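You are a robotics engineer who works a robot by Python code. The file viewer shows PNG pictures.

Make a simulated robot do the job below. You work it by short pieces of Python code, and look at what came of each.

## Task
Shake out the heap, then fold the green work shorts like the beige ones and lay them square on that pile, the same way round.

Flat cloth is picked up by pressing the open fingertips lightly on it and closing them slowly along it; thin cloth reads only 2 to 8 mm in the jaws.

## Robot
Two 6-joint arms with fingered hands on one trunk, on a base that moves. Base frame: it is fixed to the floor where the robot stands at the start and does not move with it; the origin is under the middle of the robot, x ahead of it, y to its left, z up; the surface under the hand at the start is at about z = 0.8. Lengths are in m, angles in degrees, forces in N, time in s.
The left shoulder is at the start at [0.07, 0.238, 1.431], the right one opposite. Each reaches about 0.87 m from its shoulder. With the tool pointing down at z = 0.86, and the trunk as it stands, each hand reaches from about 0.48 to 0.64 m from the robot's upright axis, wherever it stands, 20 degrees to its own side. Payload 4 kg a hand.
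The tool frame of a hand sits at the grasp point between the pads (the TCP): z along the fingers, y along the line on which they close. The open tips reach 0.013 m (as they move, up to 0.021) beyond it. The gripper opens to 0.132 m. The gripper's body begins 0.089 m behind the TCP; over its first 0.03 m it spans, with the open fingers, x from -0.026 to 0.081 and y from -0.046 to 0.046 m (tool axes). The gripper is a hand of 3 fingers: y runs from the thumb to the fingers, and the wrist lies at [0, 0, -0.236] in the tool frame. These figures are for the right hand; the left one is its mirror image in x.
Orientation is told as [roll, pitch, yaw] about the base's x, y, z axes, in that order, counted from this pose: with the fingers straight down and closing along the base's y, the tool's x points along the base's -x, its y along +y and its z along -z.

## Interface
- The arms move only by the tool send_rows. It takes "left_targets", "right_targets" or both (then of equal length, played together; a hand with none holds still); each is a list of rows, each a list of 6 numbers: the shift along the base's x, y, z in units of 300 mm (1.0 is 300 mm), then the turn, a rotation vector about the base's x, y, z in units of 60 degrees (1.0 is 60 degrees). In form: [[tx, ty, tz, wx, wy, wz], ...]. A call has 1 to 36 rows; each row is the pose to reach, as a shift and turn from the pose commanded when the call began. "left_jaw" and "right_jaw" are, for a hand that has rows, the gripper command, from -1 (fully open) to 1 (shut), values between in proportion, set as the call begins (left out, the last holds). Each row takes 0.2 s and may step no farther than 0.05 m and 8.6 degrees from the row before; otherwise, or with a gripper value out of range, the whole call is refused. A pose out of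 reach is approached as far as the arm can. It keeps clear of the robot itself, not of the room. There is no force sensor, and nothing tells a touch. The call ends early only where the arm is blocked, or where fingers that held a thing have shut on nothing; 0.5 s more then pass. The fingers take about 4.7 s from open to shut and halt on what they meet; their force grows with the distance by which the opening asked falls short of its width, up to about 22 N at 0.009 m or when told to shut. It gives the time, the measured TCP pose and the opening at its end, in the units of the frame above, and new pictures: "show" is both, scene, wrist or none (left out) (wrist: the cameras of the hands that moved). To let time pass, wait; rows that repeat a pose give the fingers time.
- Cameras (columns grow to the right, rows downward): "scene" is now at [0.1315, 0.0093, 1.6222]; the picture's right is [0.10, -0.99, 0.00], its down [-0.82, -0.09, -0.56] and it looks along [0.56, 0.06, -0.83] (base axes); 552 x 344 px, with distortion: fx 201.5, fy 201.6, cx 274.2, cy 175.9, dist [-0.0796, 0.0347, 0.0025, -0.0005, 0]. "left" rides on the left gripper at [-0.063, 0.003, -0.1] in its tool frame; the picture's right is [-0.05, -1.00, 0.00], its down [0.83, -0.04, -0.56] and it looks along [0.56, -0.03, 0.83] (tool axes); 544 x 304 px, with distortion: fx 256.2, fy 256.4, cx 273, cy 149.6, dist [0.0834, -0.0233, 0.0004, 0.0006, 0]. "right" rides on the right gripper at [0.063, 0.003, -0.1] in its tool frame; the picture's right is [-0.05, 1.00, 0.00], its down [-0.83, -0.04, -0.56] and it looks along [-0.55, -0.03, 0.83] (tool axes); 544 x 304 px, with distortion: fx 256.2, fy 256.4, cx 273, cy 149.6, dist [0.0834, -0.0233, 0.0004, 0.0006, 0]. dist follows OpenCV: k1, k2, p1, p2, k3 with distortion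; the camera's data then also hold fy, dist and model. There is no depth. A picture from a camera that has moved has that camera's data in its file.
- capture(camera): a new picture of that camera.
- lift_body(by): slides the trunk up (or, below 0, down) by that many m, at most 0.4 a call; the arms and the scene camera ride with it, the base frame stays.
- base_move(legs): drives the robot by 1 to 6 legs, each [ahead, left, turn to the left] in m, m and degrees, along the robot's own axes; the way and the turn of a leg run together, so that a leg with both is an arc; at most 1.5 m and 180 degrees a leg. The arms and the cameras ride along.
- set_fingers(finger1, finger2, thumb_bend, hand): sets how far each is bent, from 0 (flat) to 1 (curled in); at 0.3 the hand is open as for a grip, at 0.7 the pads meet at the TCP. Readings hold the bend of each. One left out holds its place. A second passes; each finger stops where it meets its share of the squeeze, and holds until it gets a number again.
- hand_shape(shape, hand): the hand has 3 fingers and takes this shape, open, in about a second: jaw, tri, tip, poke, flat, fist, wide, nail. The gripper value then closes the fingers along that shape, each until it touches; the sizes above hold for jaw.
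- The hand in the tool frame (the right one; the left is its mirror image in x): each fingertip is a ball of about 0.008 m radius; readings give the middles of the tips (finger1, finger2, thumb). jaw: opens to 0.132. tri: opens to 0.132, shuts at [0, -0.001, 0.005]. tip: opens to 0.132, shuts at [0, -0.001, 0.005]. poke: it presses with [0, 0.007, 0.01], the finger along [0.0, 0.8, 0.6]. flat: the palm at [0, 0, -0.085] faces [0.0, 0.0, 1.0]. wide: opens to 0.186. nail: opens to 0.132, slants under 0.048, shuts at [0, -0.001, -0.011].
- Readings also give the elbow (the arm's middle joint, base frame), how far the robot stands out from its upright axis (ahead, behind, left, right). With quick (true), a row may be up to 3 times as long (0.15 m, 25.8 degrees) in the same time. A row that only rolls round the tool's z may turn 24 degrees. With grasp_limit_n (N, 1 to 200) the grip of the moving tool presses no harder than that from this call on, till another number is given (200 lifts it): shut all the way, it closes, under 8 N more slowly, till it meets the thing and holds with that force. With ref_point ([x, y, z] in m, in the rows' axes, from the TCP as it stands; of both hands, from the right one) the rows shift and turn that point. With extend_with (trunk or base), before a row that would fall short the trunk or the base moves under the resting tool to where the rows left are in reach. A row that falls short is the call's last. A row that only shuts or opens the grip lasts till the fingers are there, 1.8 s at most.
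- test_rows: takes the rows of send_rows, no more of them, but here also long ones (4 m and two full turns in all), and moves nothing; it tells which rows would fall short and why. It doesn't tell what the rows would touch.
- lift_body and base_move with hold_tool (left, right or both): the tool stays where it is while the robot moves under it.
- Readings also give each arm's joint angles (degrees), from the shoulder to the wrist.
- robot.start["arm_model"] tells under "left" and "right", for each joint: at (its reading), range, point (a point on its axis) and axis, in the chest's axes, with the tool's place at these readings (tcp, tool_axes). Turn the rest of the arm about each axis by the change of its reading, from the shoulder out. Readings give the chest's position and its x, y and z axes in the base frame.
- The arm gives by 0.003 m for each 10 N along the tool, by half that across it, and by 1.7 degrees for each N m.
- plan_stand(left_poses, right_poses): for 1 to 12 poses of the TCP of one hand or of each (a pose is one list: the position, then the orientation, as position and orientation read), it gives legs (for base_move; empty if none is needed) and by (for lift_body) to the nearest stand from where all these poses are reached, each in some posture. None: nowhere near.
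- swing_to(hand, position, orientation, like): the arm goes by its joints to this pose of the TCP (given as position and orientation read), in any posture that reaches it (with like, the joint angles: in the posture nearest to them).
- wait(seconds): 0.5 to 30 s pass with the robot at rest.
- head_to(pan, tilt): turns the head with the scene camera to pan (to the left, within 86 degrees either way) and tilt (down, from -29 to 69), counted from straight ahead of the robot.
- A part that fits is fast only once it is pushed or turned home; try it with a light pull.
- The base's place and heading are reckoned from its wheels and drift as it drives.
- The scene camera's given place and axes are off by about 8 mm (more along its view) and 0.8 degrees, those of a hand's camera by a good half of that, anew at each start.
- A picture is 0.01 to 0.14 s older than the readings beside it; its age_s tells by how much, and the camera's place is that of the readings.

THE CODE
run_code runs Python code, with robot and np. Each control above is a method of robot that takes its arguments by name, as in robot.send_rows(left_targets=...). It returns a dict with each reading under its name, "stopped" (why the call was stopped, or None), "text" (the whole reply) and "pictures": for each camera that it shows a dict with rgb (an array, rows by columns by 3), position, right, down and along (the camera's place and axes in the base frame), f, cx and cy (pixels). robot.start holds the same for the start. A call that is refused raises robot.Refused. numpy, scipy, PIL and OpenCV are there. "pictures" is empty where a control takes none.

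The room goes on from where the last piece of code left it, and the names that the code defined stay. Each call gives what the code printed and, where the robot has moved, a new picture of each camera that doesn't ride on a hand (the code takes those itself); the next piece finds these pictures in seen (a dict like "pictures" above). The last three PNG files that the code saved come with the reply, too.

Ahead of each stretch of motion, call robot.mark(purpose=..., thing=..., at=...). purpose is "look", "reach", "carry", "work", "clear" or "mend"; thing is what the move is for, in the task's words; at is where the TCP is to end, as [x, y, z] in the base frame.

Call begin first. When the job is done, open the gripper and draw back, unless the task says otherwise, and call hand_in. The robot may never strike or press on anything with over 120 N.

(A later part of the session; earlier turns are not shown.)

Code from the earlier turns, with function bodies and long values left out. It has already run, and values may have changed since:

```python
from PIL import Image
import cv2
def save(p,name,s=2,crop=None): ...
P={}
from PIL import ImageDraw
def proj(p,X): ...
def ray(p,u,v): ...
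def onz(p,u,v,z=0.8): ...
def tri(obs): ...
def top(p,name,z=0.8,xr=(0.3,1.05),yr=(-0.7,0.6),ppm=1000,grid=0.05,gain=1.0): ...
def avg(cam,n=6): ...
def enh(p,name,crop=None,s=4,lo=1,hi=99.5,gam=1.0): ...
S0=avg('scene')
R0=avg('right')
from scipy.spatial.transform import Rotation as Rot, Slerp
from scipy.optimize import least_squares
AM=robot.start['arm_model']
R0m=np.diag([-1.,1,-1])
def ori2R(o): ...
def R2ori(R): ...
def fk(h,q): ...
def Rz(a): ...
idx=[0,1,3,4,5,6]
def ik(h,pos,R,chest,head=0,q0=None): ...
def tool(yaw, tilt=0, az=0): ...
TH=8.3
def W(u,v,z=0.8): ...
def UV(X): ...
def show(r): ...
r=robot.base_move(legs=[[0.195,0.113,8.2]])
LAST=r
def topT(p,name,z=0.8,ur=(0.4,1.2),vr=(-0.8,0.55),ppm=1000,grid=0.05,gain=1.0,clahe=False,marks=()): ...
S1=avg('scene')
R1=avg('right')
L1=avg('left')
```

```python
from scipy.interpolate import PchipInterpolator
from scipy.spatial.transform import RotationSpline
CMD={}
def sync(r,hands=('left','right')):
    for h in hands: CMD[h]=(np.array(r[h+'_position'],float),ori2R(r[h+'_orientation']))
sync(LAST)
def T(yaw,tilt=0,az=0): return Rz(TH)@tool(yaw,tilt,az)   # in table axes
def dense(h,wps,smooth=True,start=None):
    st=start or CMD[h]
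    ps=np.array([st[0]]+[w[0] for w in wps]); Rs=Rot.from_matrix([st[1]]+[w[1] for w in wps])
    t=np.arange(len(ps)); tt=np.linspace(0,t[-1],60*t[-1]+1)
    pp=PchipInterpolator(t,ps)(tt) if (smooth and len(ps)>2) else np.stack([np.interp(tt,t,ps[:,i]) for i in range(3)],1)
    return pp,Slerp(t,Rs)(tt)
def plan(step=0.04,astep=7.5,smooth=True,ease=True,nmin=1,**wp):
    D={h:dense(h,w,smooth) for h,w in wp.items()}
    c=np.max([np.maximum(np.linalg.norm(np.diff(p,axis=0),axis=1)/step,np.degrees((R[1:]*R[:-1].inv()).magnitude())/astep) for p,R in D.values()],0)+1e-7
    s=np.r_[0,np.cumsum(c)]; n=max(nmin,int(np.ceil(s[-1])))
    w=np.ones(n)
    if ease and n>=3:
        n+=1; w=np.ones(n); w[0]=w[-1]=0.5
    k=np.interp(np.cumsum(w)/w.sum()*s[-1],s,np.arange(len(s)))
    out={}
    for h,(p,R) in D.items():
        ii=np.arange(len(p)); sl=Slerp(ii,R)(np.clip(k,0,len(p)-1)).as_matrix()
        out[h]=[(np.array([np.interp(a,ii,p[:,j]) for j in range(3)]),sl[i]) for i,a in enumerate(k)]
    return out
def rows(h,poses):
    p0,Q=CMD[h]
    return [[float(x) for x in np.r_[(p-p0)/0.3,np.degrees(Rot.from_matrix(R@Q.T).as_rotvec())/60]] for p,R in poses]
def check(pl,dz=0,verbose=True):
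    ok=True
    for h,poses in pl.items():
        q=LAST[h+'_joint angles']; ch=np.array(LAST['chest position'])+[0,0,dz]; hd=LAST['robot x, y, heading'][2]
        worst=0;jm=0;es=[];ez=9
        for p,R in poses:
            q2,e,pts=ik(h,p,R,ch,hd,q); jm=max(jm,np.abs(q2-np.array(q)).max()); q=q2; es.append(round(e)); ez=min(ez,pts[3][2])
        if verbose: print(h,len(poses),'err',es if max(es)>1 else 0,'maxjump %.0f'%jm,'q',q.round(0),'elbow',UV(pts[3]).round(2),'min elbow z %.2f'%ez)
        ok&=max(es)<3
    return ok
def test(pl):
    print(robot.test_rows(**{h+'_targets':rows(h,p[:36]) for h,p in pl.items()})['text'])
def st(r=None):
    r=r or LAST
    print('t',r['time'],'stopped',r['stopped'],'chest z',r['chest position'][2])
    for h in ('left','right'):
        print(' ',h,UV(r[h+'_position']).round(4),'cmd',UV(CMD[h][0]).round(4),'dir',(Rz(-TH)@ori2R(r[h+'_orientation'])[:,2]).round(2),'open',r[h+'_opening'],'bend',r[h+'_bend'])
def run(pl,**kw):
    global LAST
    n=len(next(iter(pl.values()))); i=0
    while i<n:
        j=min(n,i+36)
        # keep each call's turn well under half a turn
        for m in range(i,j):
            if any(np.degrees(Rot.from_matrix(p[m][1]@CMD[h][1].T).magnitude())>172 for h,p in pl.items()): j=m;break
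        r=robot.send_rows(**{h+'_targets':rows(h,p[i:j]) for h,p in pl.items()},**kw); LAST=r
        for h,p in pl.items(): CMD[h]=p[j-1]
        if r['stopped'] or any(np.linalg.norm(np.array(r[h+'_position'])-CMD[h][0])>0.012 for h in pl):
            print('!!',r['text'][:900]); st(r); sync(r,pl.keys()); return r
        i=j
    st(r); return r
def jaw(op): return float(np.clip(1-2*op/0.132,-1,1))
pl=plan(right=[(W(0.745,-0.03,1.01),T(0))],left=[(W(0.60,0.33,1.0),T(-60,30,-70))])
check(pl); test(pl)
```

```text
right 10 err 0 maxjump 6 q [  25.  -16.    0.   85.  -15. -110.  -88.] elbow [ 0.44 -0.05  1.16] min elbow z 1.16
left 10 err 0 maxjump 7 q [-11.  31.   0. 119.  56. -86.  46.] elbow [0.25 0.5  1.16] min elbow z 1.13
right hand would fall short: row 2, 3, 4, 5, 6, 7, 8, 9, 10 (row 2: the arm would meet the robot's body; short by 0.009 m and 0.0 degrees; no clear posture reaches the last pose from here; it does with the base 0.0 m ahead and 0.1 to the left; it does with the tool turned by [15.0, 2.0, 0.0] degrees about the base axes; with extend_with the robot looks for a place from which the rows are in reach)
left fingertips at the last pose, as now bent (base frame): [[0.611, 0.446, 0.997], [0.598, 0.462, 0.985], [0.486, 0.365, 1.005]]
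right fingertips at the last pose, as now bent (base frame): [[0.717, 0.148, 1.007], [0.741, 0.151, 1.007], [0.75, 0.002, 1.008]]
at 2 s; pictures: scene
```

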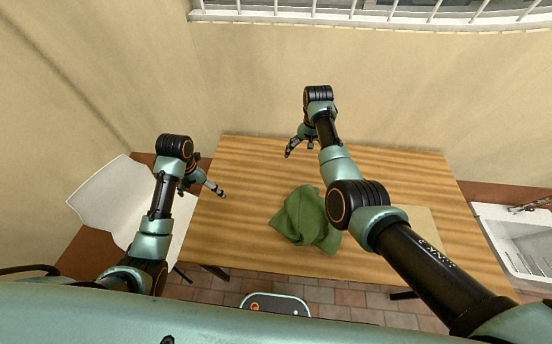

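```python
r=robot.test_rows(right_targets=rows('right',[(W(0.7,-0.1,0.9),T(0))])); print(r)
print(UV(LAST['chest position']))
def reach(h,p,R):
    t=robot.test_rows(**{h+'_targets':rows(h,[(p,R)])})['text']
    if 'fall short' not in t or 'no row' in t.lower(): return 'ok',t
    return ('body' if 'body' in t else 'far'),t
for u in (0.5,0.6,0.7,0.8):
    s=''
    for v in (-0.2,-0.15,-0.1,-0.05,0.0,0.05):
        a,t=reach('right',W(u,v,0.87),T(0))
        q,e,_=ik('right',W(u,v,0.87),T(0),np.array(LAST['chest position']),8.7)
        s+=' %4s(%3.0f,%3.0f)'%(a,q[0],q[1])
    print(u,s)
```

```text
{'stopped': None, 'text': "right hand would fall short: row 1 (row 1: the arm would meet the robot's body; short by 0.219 m and 0.0 degrees; another posture of the arm reaches the last pose; with extend_with the robot looks for a place from which the rows are in reach)\nright fingertips at the last pose, as now bent (base frame): [[0.682, 0.072, 0.897], [0.706, 0.075, 0.897], [0.716, -0.074, 0.898]]", 'right hand would fall short': "row 1 (row 1: the arm would meet the robot's body; short by 0.219 m and 0.0 degrees; another posture of the arm reaches the last pose; with extend_with the robot looks for a place from which the rows are in reach)", 'right fingertips at the last pose, as now bent (base frame)': [[0.682, 0.072, 0.897], [0.706, 0.075, 0.897], [0.716, -0.074, 0.898]], 'pictures': {}}
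[0.21309893 0.10160205 1.4303    ]
0.5  body(-24, 17) body(-23,  4) body(-23, -9) body(-24,-22) body(-21,-23) body(-18,-23)
0.6  body( -5, 13) body( -5,  3) body( -5, -7) body( -5,-16) body( -4,-23) body( -0,-23)
0.7    ok( 13,  9)   ok( 13,  2) body( 13, -5) body( 14,-11) body( 15,-18) body( 17,-23)
0.8    ok( 37,  7)   ok( 36,  2)   ok( 36, -3)   ok( 38, -8)   ok( 41,-13) body( 52,-17)
at 2 s; pictures: scene
```

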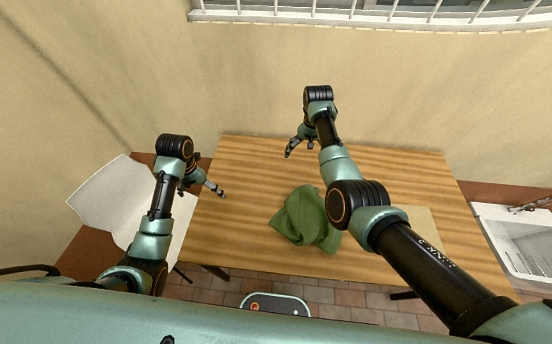

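```python
def reach(h,p,R,via=None):
    rr=robot.test_rows(**{h+'_targets':rows(h,(via or [])+[(p,R)])})
    t=rr.get(h+' hand would fall short')
    if not t: return 'ok',rr['text']
    return ('body' if 'body' in t else 'far'),t
via=[(W(0.8,-0.2,1.0),T(0))]
for z in (0.83,1.0):
  for u in (0.45,0.5,0.55,0.6,0.65,0.7,0.75):
    s=''
    for v in (-0.25,-0.2,-0.15,-0.12,-0.09,-0.06,-0.03,0.0):
        a,t=reach('right',W(u,v,z),T(0,15,0),via+[(W(u,-0.27,z),T(0,15,0))])
        q,e,_=ik('right',W(u,v,z),T(0,15,0),np.array(LAST['chest position']),8.7)
        s+=' %4s(%3.0f,%3.0f)'%(a,q[0],q[1])
    print(z,u,s)
```

```text
0.83 0.45    ok(-43, 30)   ok(-42, 17)   ok(-41,  4)   ok(-41, -4) body(-42,-12) body(-42,-20) body(-42,-23) body(-41,-23)
0.83 0.5    ok(-34, 27)   ok(-33, 16)   ok(-33,  4)   ok(-33, -4) body(-33,-11) body(-33,-18) body(-33,-23) body(-32,-23)
0.83 0.55    ok(-25, 25)   ok(-24, 14)   ok(-24,  3)   ok(-24, -3)   ok(-24,-10) body(-24,-16) body(-24,-22) body(-23,-23)
0.83 0.6    ok(-16, 22)   ok(-15, 13)   ok(-15,  3)   ok(-15, -3)   ok(-15, -9) body(-15,-14) body(-15,-20) body(-15,-23)
0.83 0.65    ok( -6, 19)   ok( -6, 11)   ok( -6,  3)   ok( -6, -2)   ok( -6, -7) body( -6,-12) body( -6,-17) body( -6,-21)
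0.83 0.7    ok(  3, 16)   ok(  3, 10)   ok(  3,  2)   ok(  3, -2)   ok(  3, -6) body(  3,-11) body(  3,-15) body(  4,-19)
0.83 0.75    ok( 13, 14)   ok( 13,  8)   ok( 12,  2)   ok( 12, -2)   ok( 13, -5)   ok( 13, -9) body( 14,-13) body( 14,-16)
1.0 0.45   far(-61, 90)  far(-52, 62)  far(-41, 13)  far(-41,-14)  far(-42,-23)  far(-43,-23)  far(-43,-23)  far(-44,-23)
1.0 0.5   far(-52, 90)  far(-38, 45)  far(-33, 10)  far(-33,-10)  far(-34,-23)  far(-33,-23)  far(-32,-23)  far(-31,-23)
1.0 0.55    ok(-32, 62)   ok(-25, 34)   ok(-22,  8)   ok(-22, -8) body(-23,-23) body(-22,-23) body(-21,-23) body(-20,-23)
1.0 0.6    ok(-17, 44)   ok(-14, 26)   ok(-12,  6)   ok(-12, -6) body(-13,-17) body(-13,-23) body(-11,-23) body(-10,-23)
1.0 0.65    ok( -6, 34)   ok( -4, 20)   ok( -3,  5)   ok( -3, -4) body( -3,-13) body( -4,-22) body( -3,-23) body( -1,-23)
1.0 0.7    ok(  4, 27)   ok(  5, 16)   ok(  6,  4)   ok(  6, -3)   ok(  6,-11) body(  5,-17) body(  5,-23) body(  7,-23)
1.0 0.75    ok( 14, 22)   ok( 14, 13)   ok( 14,  3)   ok( 14, -3)   ok( 14, -8) body( 14,-14) body( 14,-19) body( 15,-23)
at 2 s; pictures: scene
```

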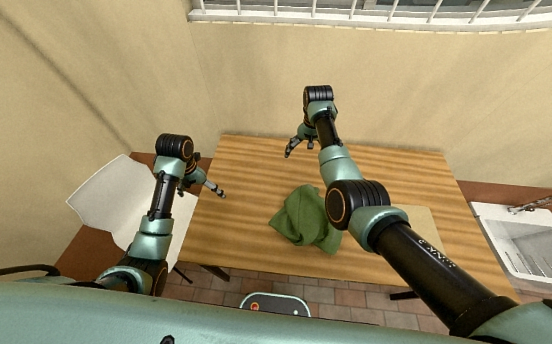

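```python
def test(pl):
    rr=robot.test_rows(**{h+'_targets':rows(h,p[:36]) for h,p in pl.items()})
    bad=[(k,v) for k,v in rr.items() if 'short' in k or 'refus' in k]
    print('test:',bad if bad else 'ok'); return not bad
pl=plan(right=[(W(0.80,-0.085,1.0),T(55,5,90))])
if check(pl) and test(pl):
    robot.mark(purpose='reach',thing='waistband of the green work shorts',at=list(W(0.80,-0.085,1.0)))
    run(pl)
    R2=avg('right');S2=avg('scene')
    enh(R2,'a.png',None,2); topT(R2,'b.png',z=0.83,ur=(0.5,0.95),vr=(-0.25,0.25),ppm=2000,clahe=True)
```

```text
right 9 err 0 maxjump 9 q [  35.   -3.    0.   70.    2. -104. -142.] elbow [ 0.49 -0.12  1.18] min elbow z 1.18
test: ok
t 4.7 stopped None chest z 1.4303
  left [0.6607 0.3963 0.9983] cmd [0.6618 0.3972 0.9978] dir [ 0. -0. -1.] open 0.1319 bend [0.3, 0.3, 0.3]
  right [ 0.7984 -0.0866  1.001 ] cmd [ 0.8   -0.085  1.   ] dir [-0.    0.09 -1.  ] open 0.1319 bend [0.3, 0.3, 0.3]
at 5 s; pictures: scene, a.png, b.png
```

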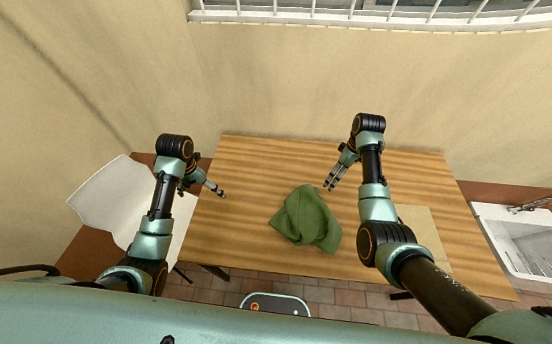

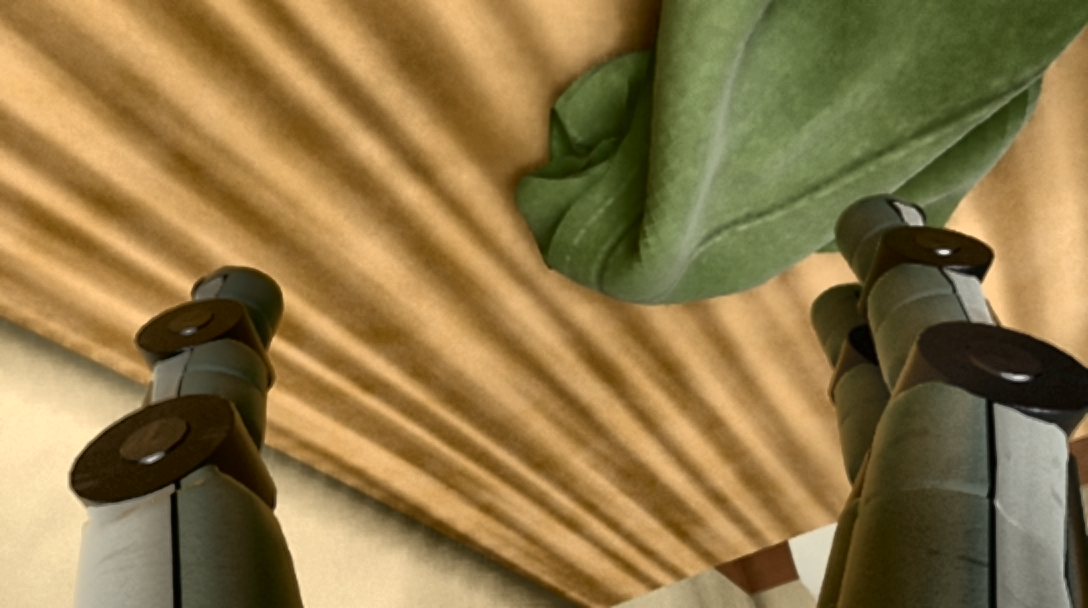

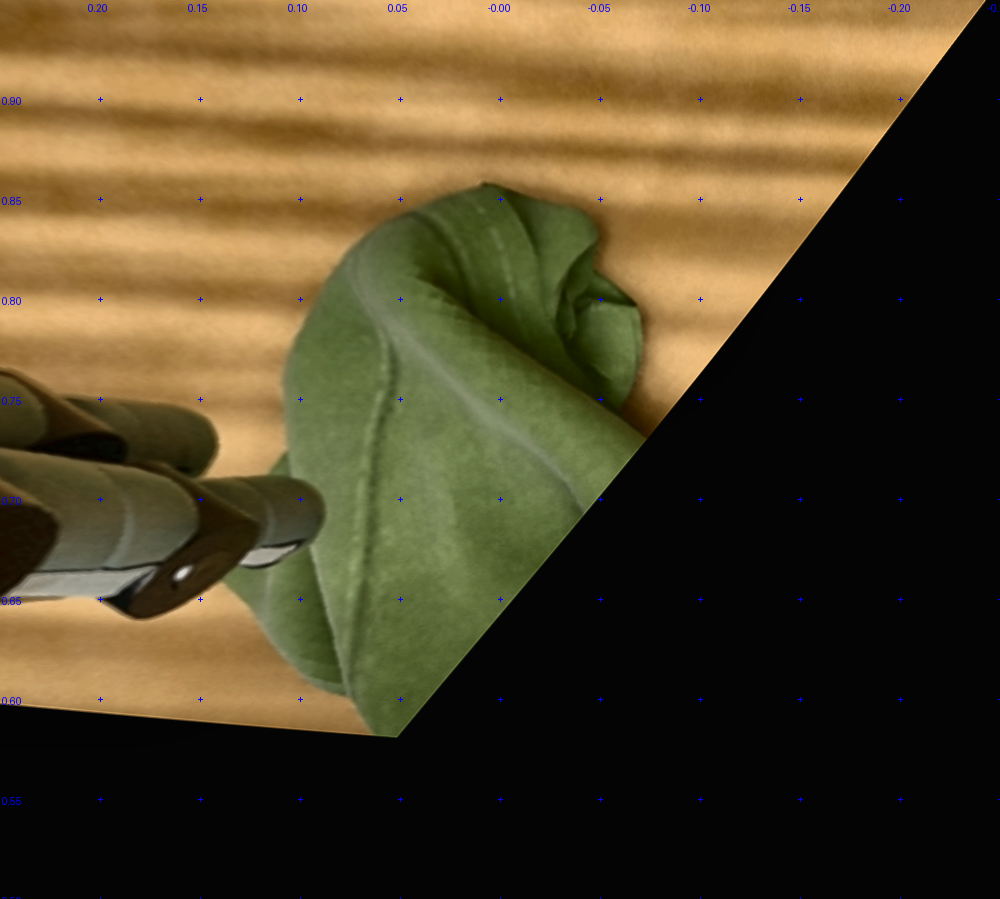

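```python
enh(R2,'a.png',(240,10,400,165),6)
# plane sweep between R1 and R2 on the wood for table height, and cloth tip
def gray(im): return cv2.cvtColor(im,cv2.COLOR_RGB2GRAY).astype(np.float32)
def sweep(pa,pb,ur,vr,zs,ppm=1000):
    out=[]
    for z in zs:
        a=gray(topT(pa,None,z,ur,vr,ppm,0));b=gray(topT(pb,None,z,ur,vr,ppm,0))
        a=cv2.GaussianBlur(a,(0,0),1)-cv2.GaussianBlur(a,(0,0),10);b=cv2.GaussianBlur(b,(0,0),1)-cv2.GaussianBlur(b,(0,0),10)
        out.append(np.corrcoef(a.ravel(),b.ravel())[0,1])
    return np.array(out)
zs=np.arange(0.77,0.84,0.003)
for ur,vr in [((0.88,0.96),(-0.12,0.0)),((0.9,1.0),(0.0,0.1))]:
    c=sweep(R1,R2,ur,vr,zs);print(zs[c.argmax()],c.max().round(2))
X,e=tri([(R1,254,60),(R2,274.5,134)]);print(UV(X),e)
topT(R1,'b.png',z=0.83,ur=(0.7,0.9),vr=(-0.12,0.12),ppm=4000,clahe=True)
topT(R0,'c.png',z=0.83,ur=(0.7,0.9),vr=(-0.12,0.12),ppm=4000,clahe=True)
```

```text
0.779 0.97
0.785 0.94
[0.86435501 0.01615734 0.8174223 ] [array([ 0.1, -0.9]), array([-0.6,  0.5])]
at 5 s; pictures: a.png, b.png, c.png
```

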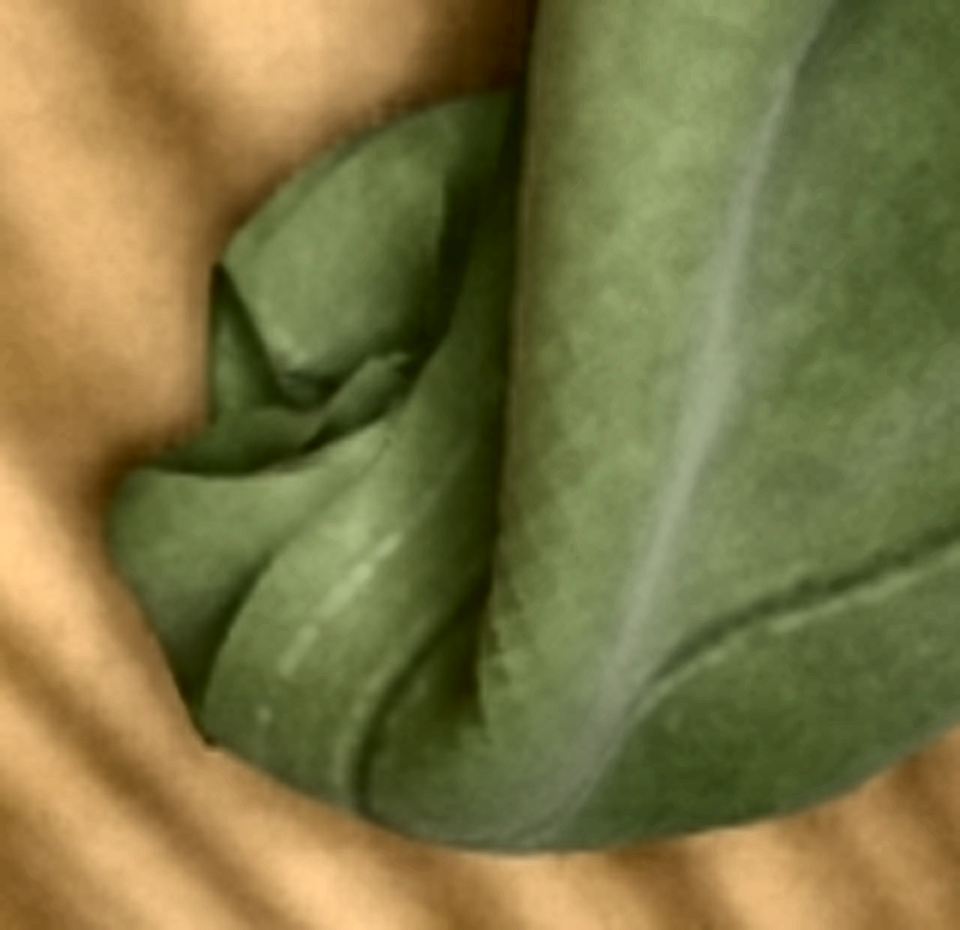

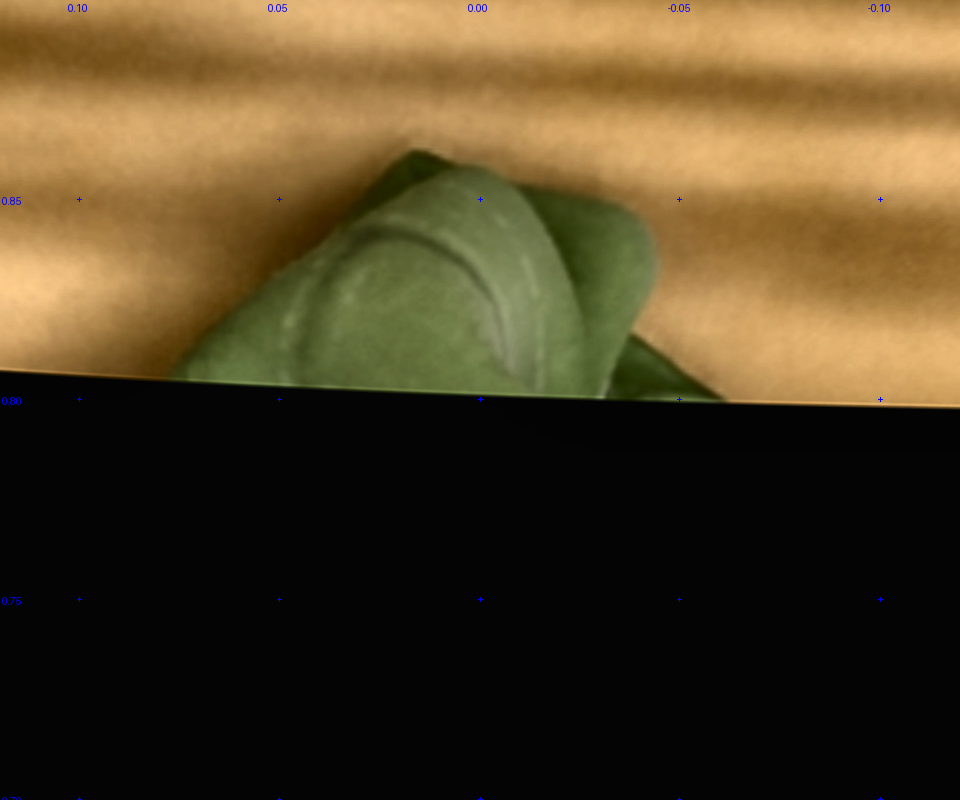

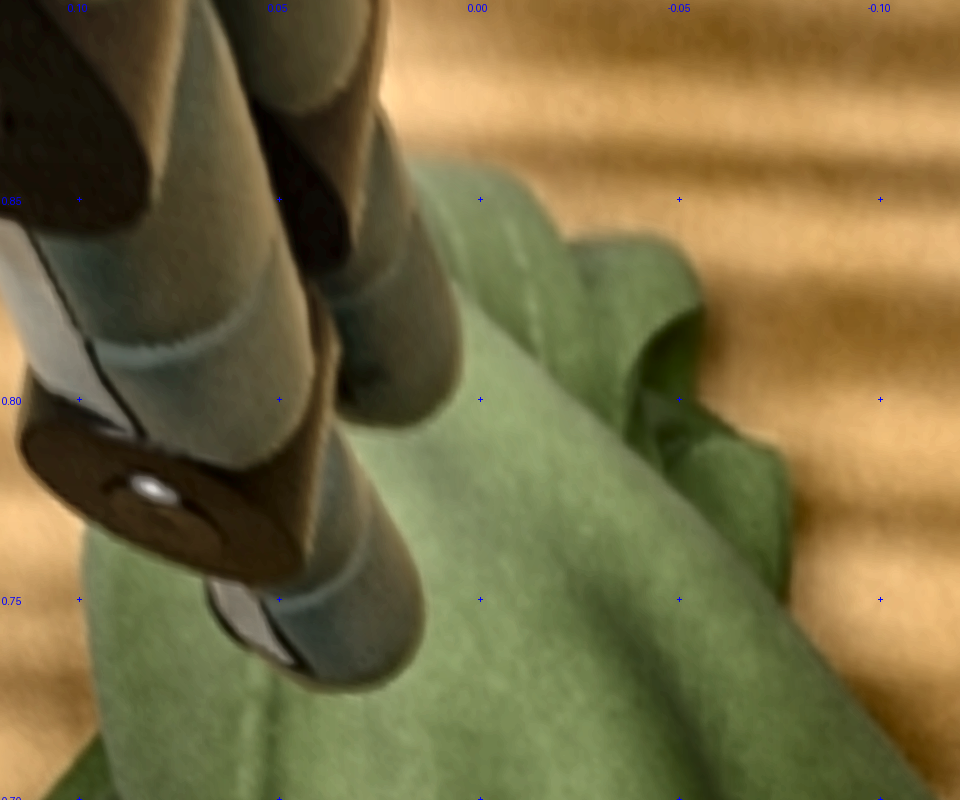

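```python
def tp(p,u,v,z): return proj(p,W(u,v,z))
def curve_tri(pa,A,pb,B):
    B=np.array(B,float); t=np.linspace(0,len(B)-1,200); Bd=np.stack([np.interp(t,np.arange(len(B)),B[:,i]) for i in range(2)],1)
    for a in A:
        best=min(((np.abs(np.concatenate(e)).sum(),X) for X,e in (tri([(pa,*a),(pb,*b)]) for b in Bd)),key=lambda x:x[0])
        print(UV(best[1]).round(3),round(best[0],1))
c2=lambda x,y:(240+x/6-.5,10+y/6-.5)
c1=lambda x,y:tp(R1,0.9-y/4000,0.12-x/4000,0.83)
print('band seam');curve_tri(R1,[c1(505,340),c1(480,285),c1(430,245),c1(380,232)],R2,[c2(485,585),c2(430,635),c2(385,690),c2(360,750),c2(365,810),c2(420,845)])
print('band edge');curve_tri(R1,[c1(580,330),c1(560,250),c1(520,195),c1(470,168)],R2,[c2(380,450),c2(300,520),c2(250,590),c2(215,660),c2(203,720),c2(230,760)])
print('centre seam');curve_tri(R1,[c1(303,370),c1(310,300),c1(330,255)],R2,[c2(760,615),c2(660,675),c2(620,730),c2(580,800),c2(540,840),c2(480,850)])
print('ruffle');curve_tri(R1,[c1(655,265),c1(610,380)],R2,[c2(110,520),c2(135,470),c2(230,473),c2(320,450),c2(400,400)])
```

```text
band seam
[ 0.812 -0.001  0.863] 0.2
[0.823 0.005 0.866] 0.2
[0.831 0.016 0.868] 0.9
[0.836 0.027 0.854] 2.2
band edge
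[ 0.817 -0.023  0.838] 0.0
[ 0.835 -0.017  0.843] 0.2
[ 0.848 -0.008  0.844] 0.0
[0.857 0.003 0.83 ] 2.5
centre seam
[0.805 0.044 0.866] 0.1
[0.82  0.043 0.864] 0.0
[0.825 0.039 0.869] 11.9
ruffle
[ 0.835 -0.046  0.824] 0.0
[ 0.805 -0.032  0.832] 0.2
at 5 s; pictures: none, as the robot has not moved
```

```python
Rg=T(-20,12,20)
pl=plan(step=0.03,right=[(W(0.822,0.008,0.915),Rg),(W(0.832,0.015,0.857),Rg)])
if check(pl) and test(pl):
    robot.mark(purpose='reach',thing='waistband of the green work shorts',at=list(W(0.832,0.015,0.857)))
    run(pl,right_jaw=jaw(0.095))
    R3=avg('right',3); enh(R3,'a.png',None,2)
```

```text
right 14 err 0 maxjump 11 q [ 39. -13.   0.  33.  -8. -61. -59.] elbow [ 0.5  -0.07  1.21] min elbow z 1.18
test: [('right hand would fall short', "row 11, 12 (row 11: the arm would meet the robot's body; short by 0.006 m and 6.0 degrees; another posture of the arm reaches the last pose; with extend_with the robot looks for a place from which the rows are in reach)")]
at 5 s; pictures: scene
```

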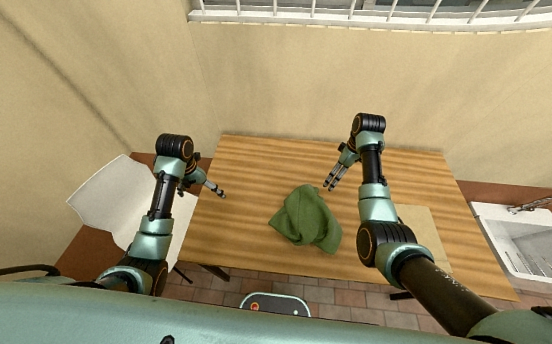

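```python
Rg=T(-20,14,60)
pl=plan(step=0.03,right=[(W(0.826,0.003,0.915),Rg),(W(0.832,0.015,0.857),Rg)])
if check(pl) and test(pl):
    robot.mark(purpose='reach',thing='waistband of the green work shorts',at=list(W(0.832,0.015,0.857)))
    run(pl,right_jaw=jaw(0.095))
    R3=avg('right',3); enh(R3,'a.png',None,2)
```

```text
right 14 err 0 maxjump 13 q [ 46.  -9.   0.  21.   6. -59. -66.] elbow [ 0.53 -0.09  1.23] min elbow z 1.19
test: ok
t 8.7 stopped None chest z 1.4303
  left [0.6603 0.3963 0.9985] cmd [0.6618 0.3972 0.9978] dir [ 0. -0. -1.] open 0.1319 bend [0.3, 0.3, 0.3]
  right [0.829  0.0138 0.8584] cmd [0.832 0.015 0.857] dir [ 0.12  0.21 -0.97] open 0.0932 bend [0.41, 0.41, 0.43]
at 9 s; pictures: scene, a.png
```

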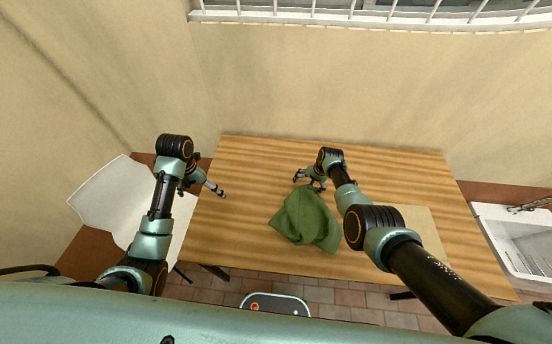

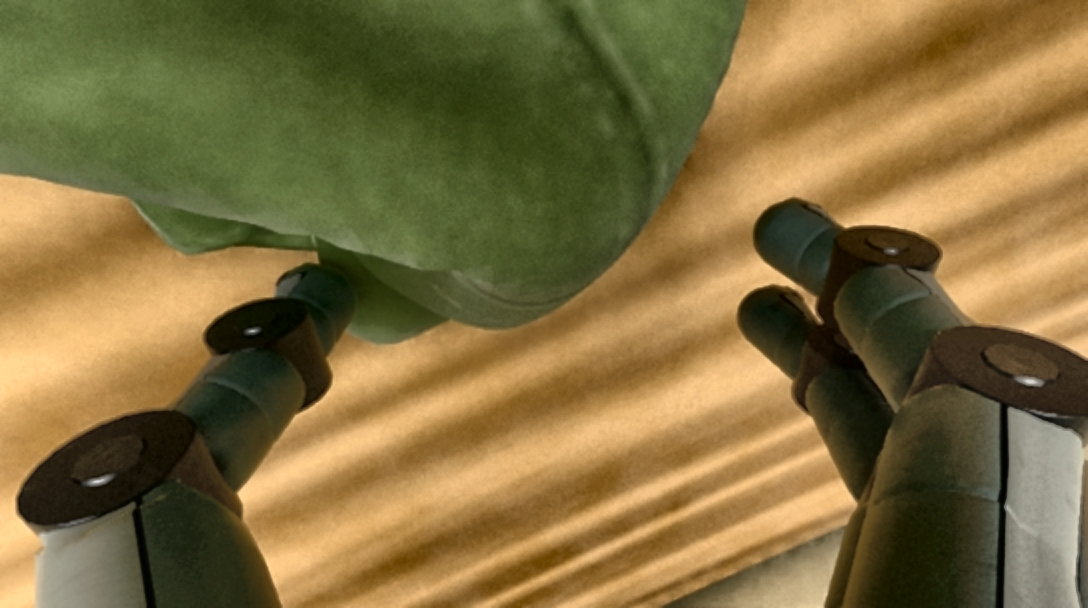

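```python
def hold(hs,n): return {h:[CMD[h]]*n for h in hs}
run(hold(['right'],17),right_jaw=1)
R4=avg('right',3); enh(R4,'a.png',None,2); print(LAST['right_fingertips'])
```

```text
t 16.2 stopped None chest z 1.4303
  left [0.6606 0.3964 0.9984] cmd [0.6618 0.3972 0.9978] dir [ 0. -0. -1.] open 0.1319 bend [0.3, 0.3, 0.3]
  right [0.8292 0.0133 0.8587] cmd [0.832 0.015 0.857] dir [ 0.12  0.21 -0.97] open 0.0 bend [0.72, 0.72, 0.7]
[[0.0122, 0.0038, 0.0057], [-0.0108, 0.0027, 0.006], [0.0, -0.0096, 0.0047]]
at 16 s; pictures: scene, a.png
```

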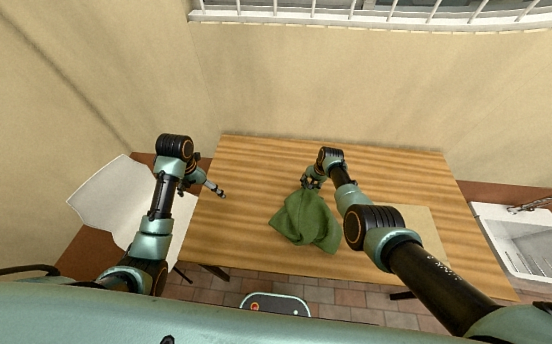

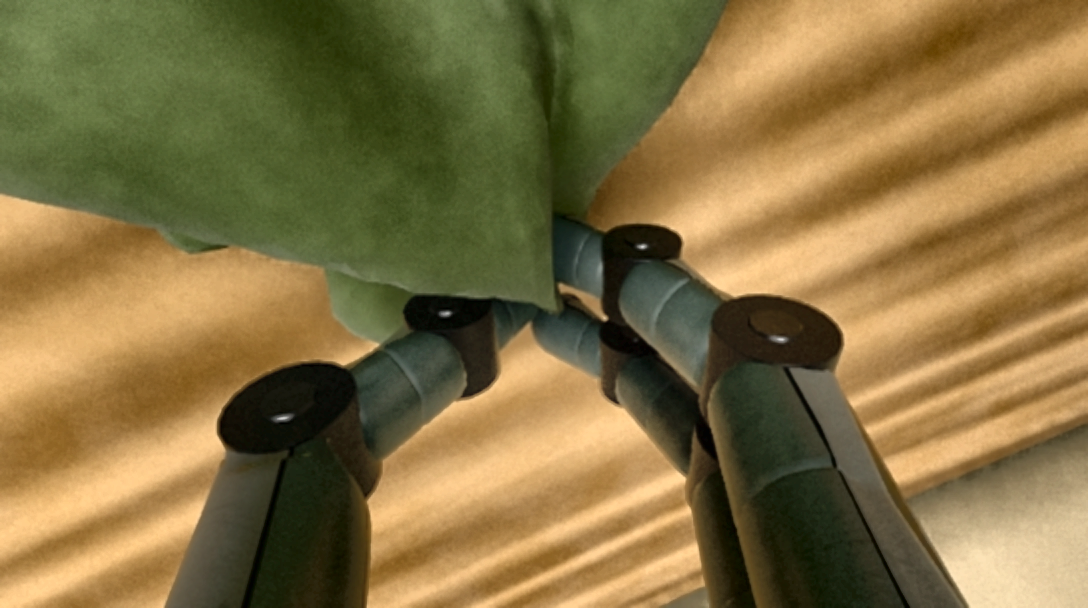

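```python
pl=plan(step=0.02,right=[(W(0.83,0.005,0.96),T(-15,20,45))])
if check(pl) and test(pl):
    robot.mark(purpose='work',thing='lift the green work shorts to shake them out',at=list(W(0.85,0.0,1.42)))
    run(pl)
    R5=avg('right',3); enh(R5,'a.png',None,2); print(LAST['right_fingertips'])
    S=avg('scene');enh(S,'b.png',(240,130,400,270),6)
```

```text
right 7 err 0 maxjump 11 q [ 29. -10.   0.  68.   4. -82. -71.] elbow [ 0.46 -0.08  1.17] min elbow z 1.17
test: ok
t 18.8 stopped None chest z 1.4303
  left [0.6607 0.3963 0.9983] cmd [0.6618 0.3972 0.9978] dir [ 0. -0. -1.] open 0.1319 bend [0.3, 0.3, 0.3]
  right [0.828  0.0031 0.9618] cmd [0.83  0.005 0.96 ] dir [ 0.24  0.24 -0.94] open 0.0 bend [0.72, 0.72, 0.7]
[[0.0122, 0.0038, 0.0057], [-0.0108, 0.0027, 0.006], [0.0, -0.0096, 0.0047]]
at 19 s; pictures: scene, a.png, b.png
```

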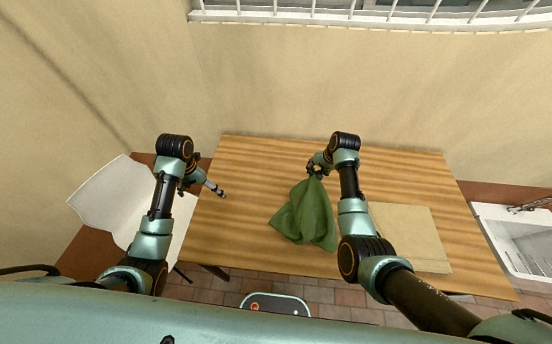

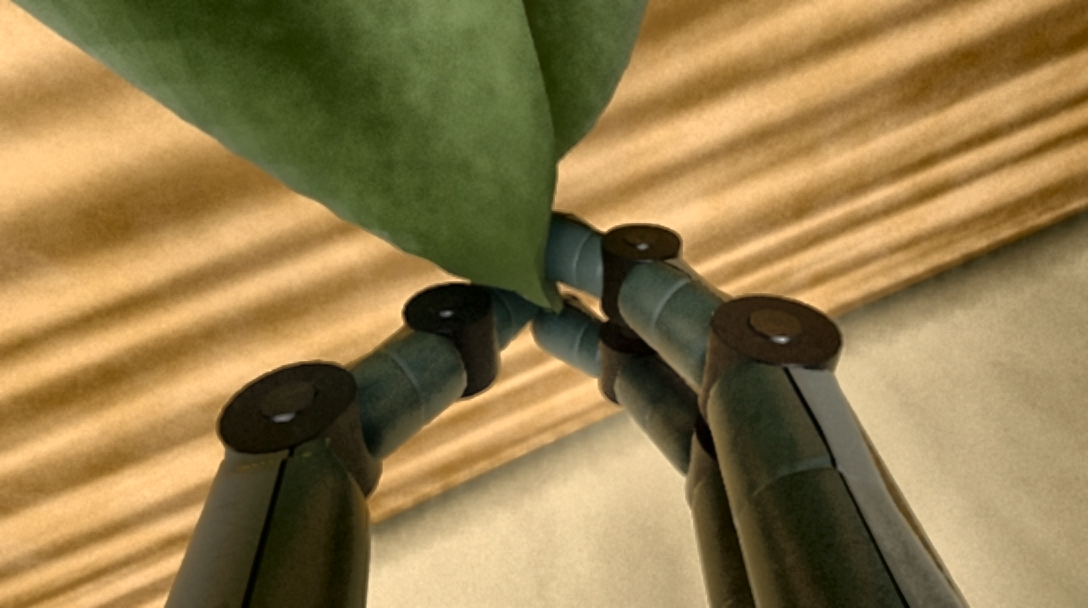

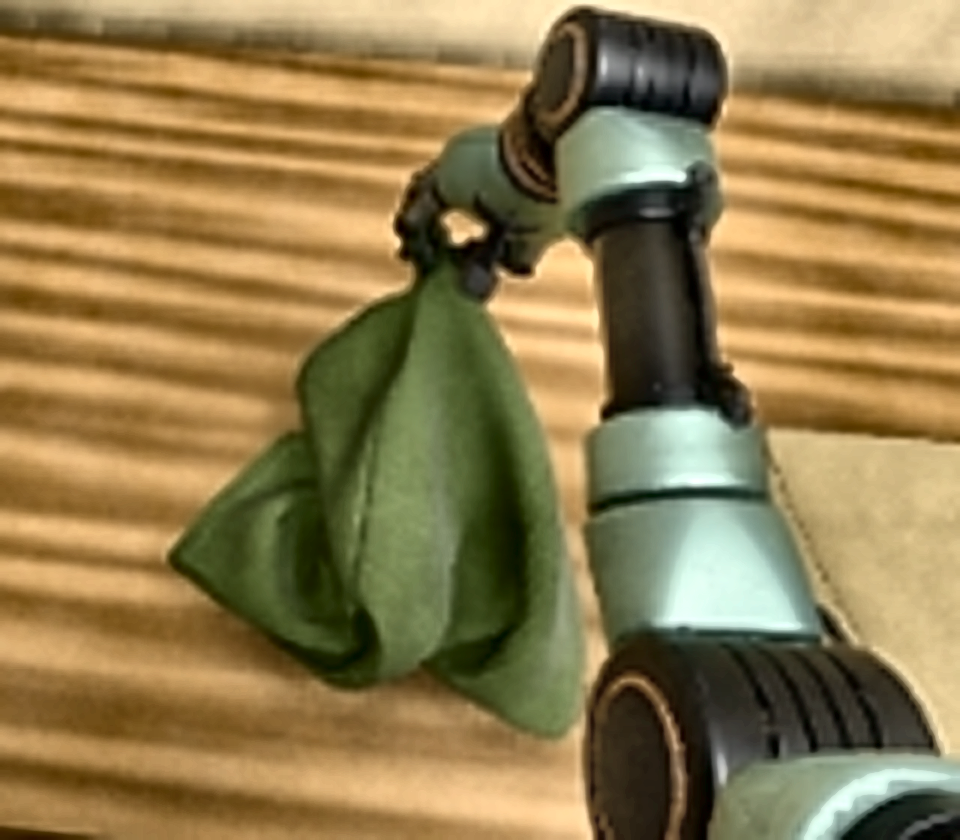

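```python
Spile=S
pl=plan(step=0.04,right=[(W(0.84,0.03,1.18),T(-5,45,35)),(W(0.86,0.08,1.42),T(10,68,35))])
if check(pl) and test(pl):
    run(pl)
    R5=avg('right',3); enh(R5,'a.png',None,2); print(LAST['right_fingertips'])
    S=avg('scene');enh(S,'b.png',(200,30,400,270),4)
topT(Spile,'c.png',z=0.82,ur=(0.4,0.9),vr=(-0.7,-0.15),ppm=2000,clahe=True)
```

```text
right 13 err 0 maxjump 9 q [ 45. -21.   0. 109.  12. -93. -86.] elbow [ 0.51 -0.02  1.24] min elbow z 1.16
test: [('right hand would fall short', "row 3, 4, 5, 6, 7, 8, 9, 10, 11, 12, 13 (row 3: the arm would meet the robot's body; short by 0.018 m and 2.0 degrees; the last pose is in reach with the trunk moved by -0.05 m; with extend_with the robot looks for a place from which the rows are in reach)")]
at 19 s; pictures: scene, c.png
```

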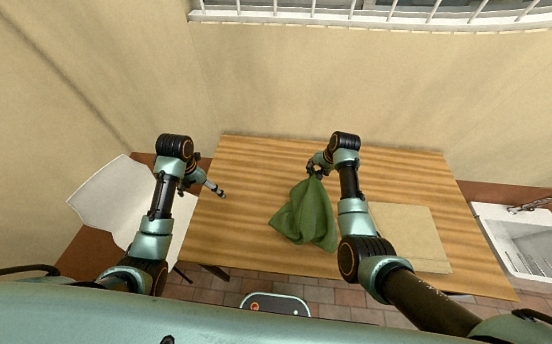

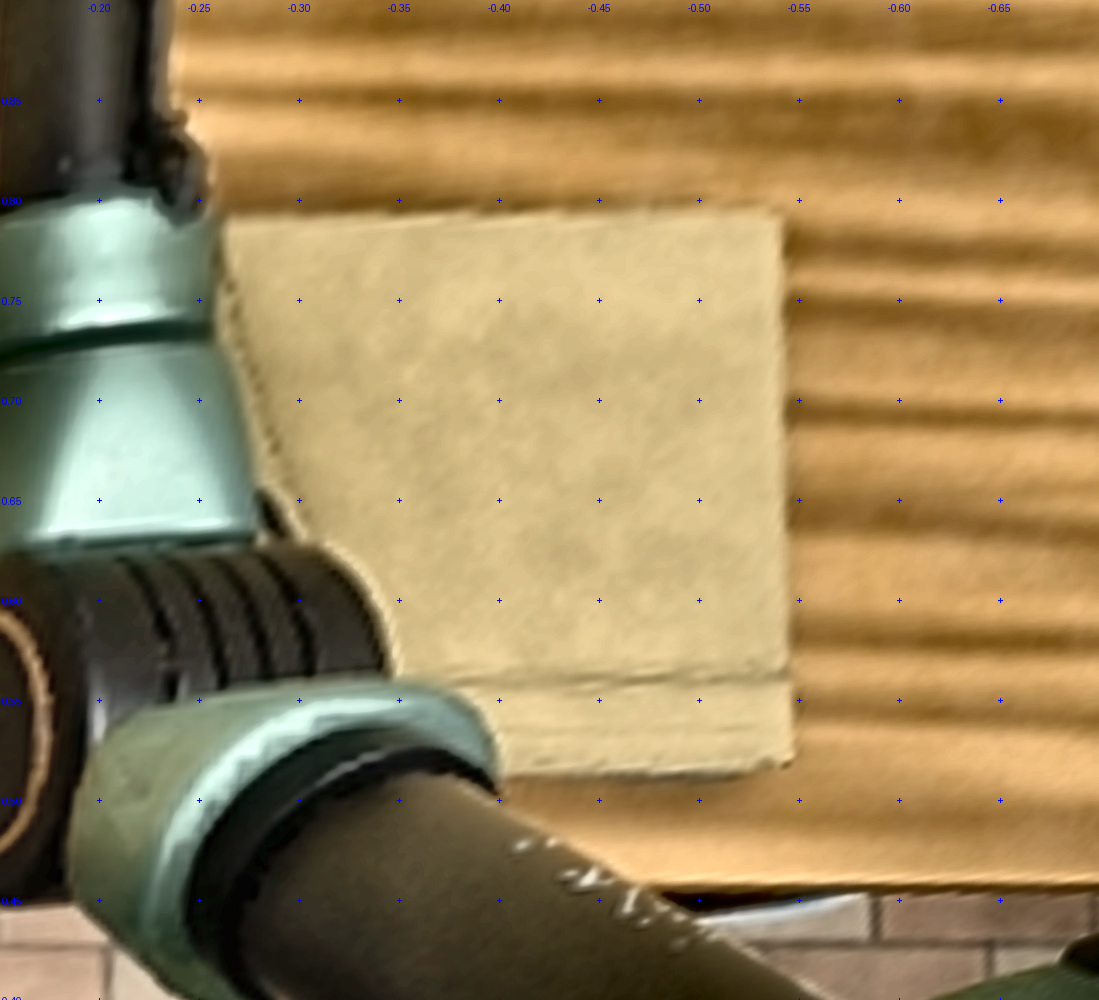

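```python
pl=plan(step=0.04,right=[(W(0.84,0.02,1.18),T(0,48,45)),(W(0.86,0.07,1.42),T(15,70,45))])
if check(pl) and test(pl):
    run(pl)
    R5=avg('right',3); enh(R5,'a.png',None,2); print(LAST['right_fingertips'])
    S=avg('scene');enh(S,'b.png',(200,30,400,270),4)
```

```text
right 13 err 0 maxjump 8 q [ 47. -10.   0. 105.  31. -91. -81.] elbow [ 0.53 -0.08  1.24] min elbow z 1.16
test: ok
t 22.0 stopped None chest z 1.4303
  left [0.6611 0.396  0.9984] cmd [0.6618 0.3972 0.9978] dir [ 0. -0. -1.] open 0.1319 bend [0.3, 0.3, 0.3]
  right [0.8582 0.0685 1.4216] cmd [0.86 0.07 1.42] dir [ 0.66  0.67 -0.34] open 0.0 bend [0.72, 0.72, 0.7]
[[0.0122, 0.0038, 0.0057], [-0.0108, 0.0027, 0.006], [0.0, -0.01, 0.004]]
at 26 s; pictures: scene, a.png, b.png
```

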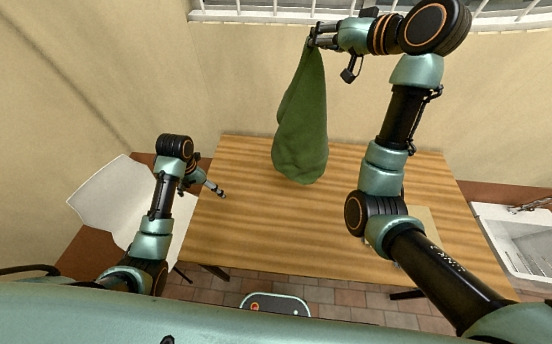

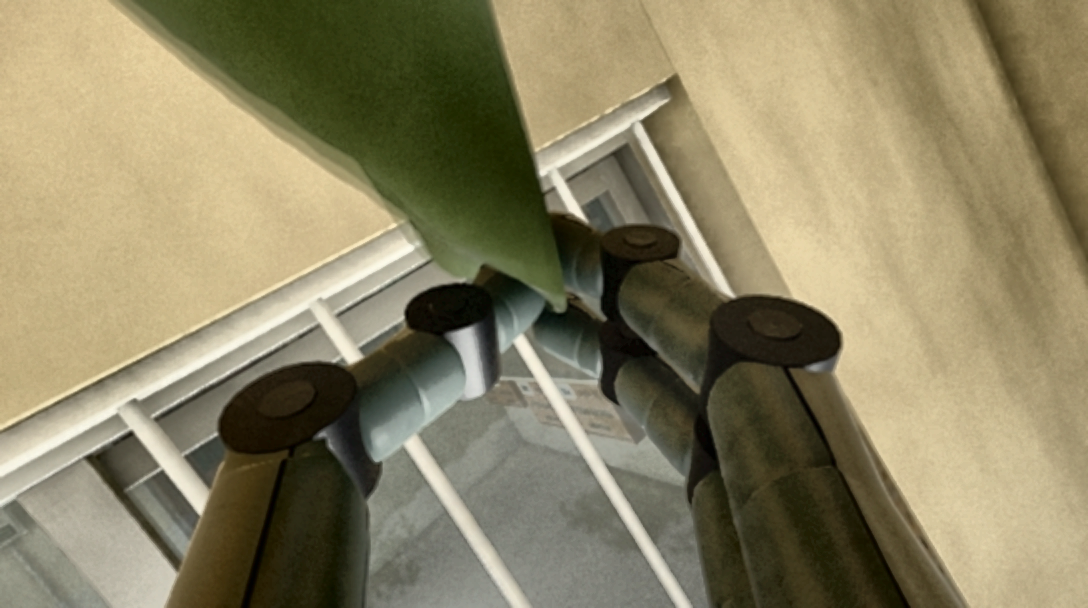

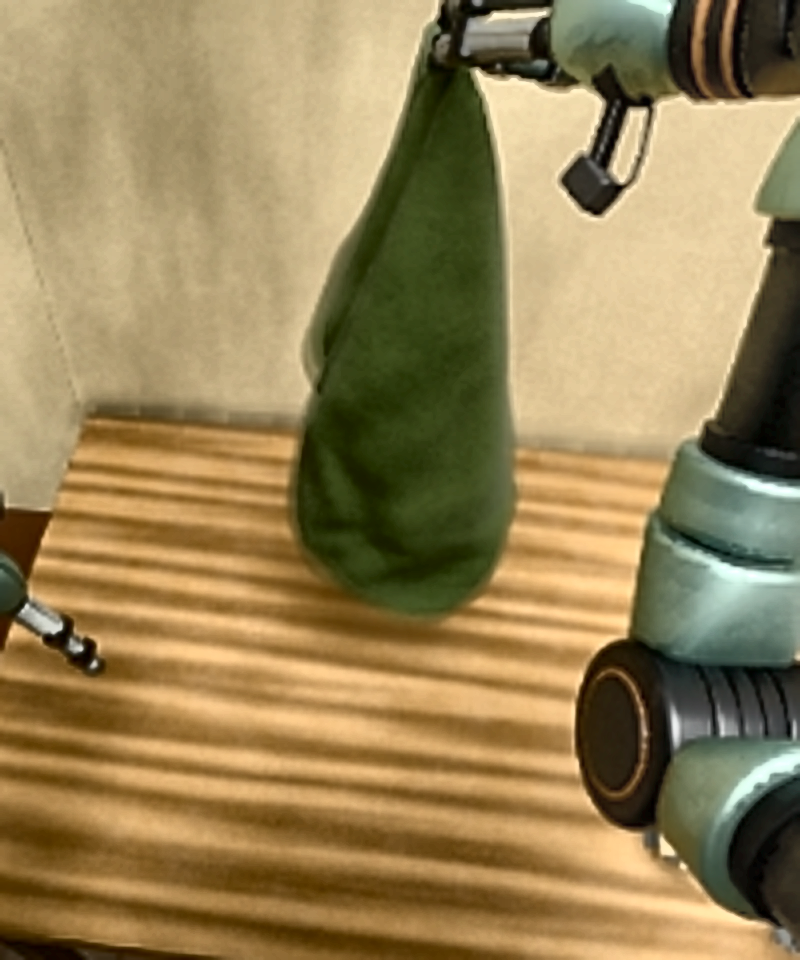

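```python
for cand in [(W(0.85,0.40,1.17),T(40,85,-55)),(W(0.85,0.40,1.17),T(30,80,-55))]:
    pl=plan(left=[cand]); check(pl); test(pl)
    p,R=cand; cam=p+R@[-0.063,0.003,-0.1]; print(UV(cam),UV(R@[0.56,-0.03,0.83]))
```

```text
left 14 err 0 maxjump 12 q [ 23.  33.   0.  67. 113. -68. 101.] elbow [0.41 0.51 1.19] min elbow z 1.13
test: ok
[0.84363275 0.51805671 1.17026845] [ 0.02335302 -1.001408    0.00605434]
left 13 err 0 maxjump 12 q [ 23.  33.   0.  70. 107. -68.  97.] elbow [0.41 0.51 1.2 ] min elbow z 1.13
test: ok
[0.84538735 0.51646258 1.18982903] [ 0.00782994 -0.98835583 -0.1627619 ]
at 30 s; pictures: scene
```

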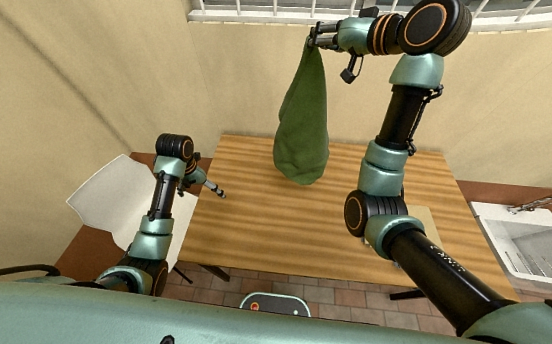

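```python
pl=plan(left=[(W(0.87,0.40,1.17),T(40,85,-55))])
if check(pl) and test(pl):
    robot.mark(purpose='reach',thing='waist corner of the green work shorts',at=list(W(0.87,0.40,1.17)))
    run(pl)
    L2=avg('left',3);S3=avg('scene',3)
    def upright(p,name,s=2,crop=None,clahe=True):
        # rotate so that world up is up
        a=p['rgb']
        up=np.array([p['right'][2],p['down'][2]])
        k={(1,0):1,(-1,0):3,(0,1):2,(0,-1):0}[(int(np.sign(up[0])),0) if abs(up[0])>abs(up[1]) else (0,int(np.sign(up[1])))]
        q=dict(p);q['rgb']=np.ascontiguousarray(np.rot90(a,k)); enh(q,name,crop,s); print('rot k',k)
    upright(L2,'a.png',3)
```

```text
left 14 err 0 maxjump 12 q [ 28.  30.   0.  61. 110. -70. 100.] elbow [0.43 0.5  1.2 ] min elbow z 1.13
test: ok
t 34.6 stopped None chest z 1.4303
  left [0.8681 0.3977 1.1713] cmd [0.87 0.4  1.17] dir [ 0.57 -0.82 -0.09] open 0.1319 bend [0.3, 0.3, 0.3]
  right [0.8581 0.0693 1.4213] cmd [0.86 0.07 1.42] dir [ 0.66  0.67 -0.34] open 0.0 bend [0.72, 0.72, 0.7]
rot k 1
at 36 s; pictures: scene, a.png
```

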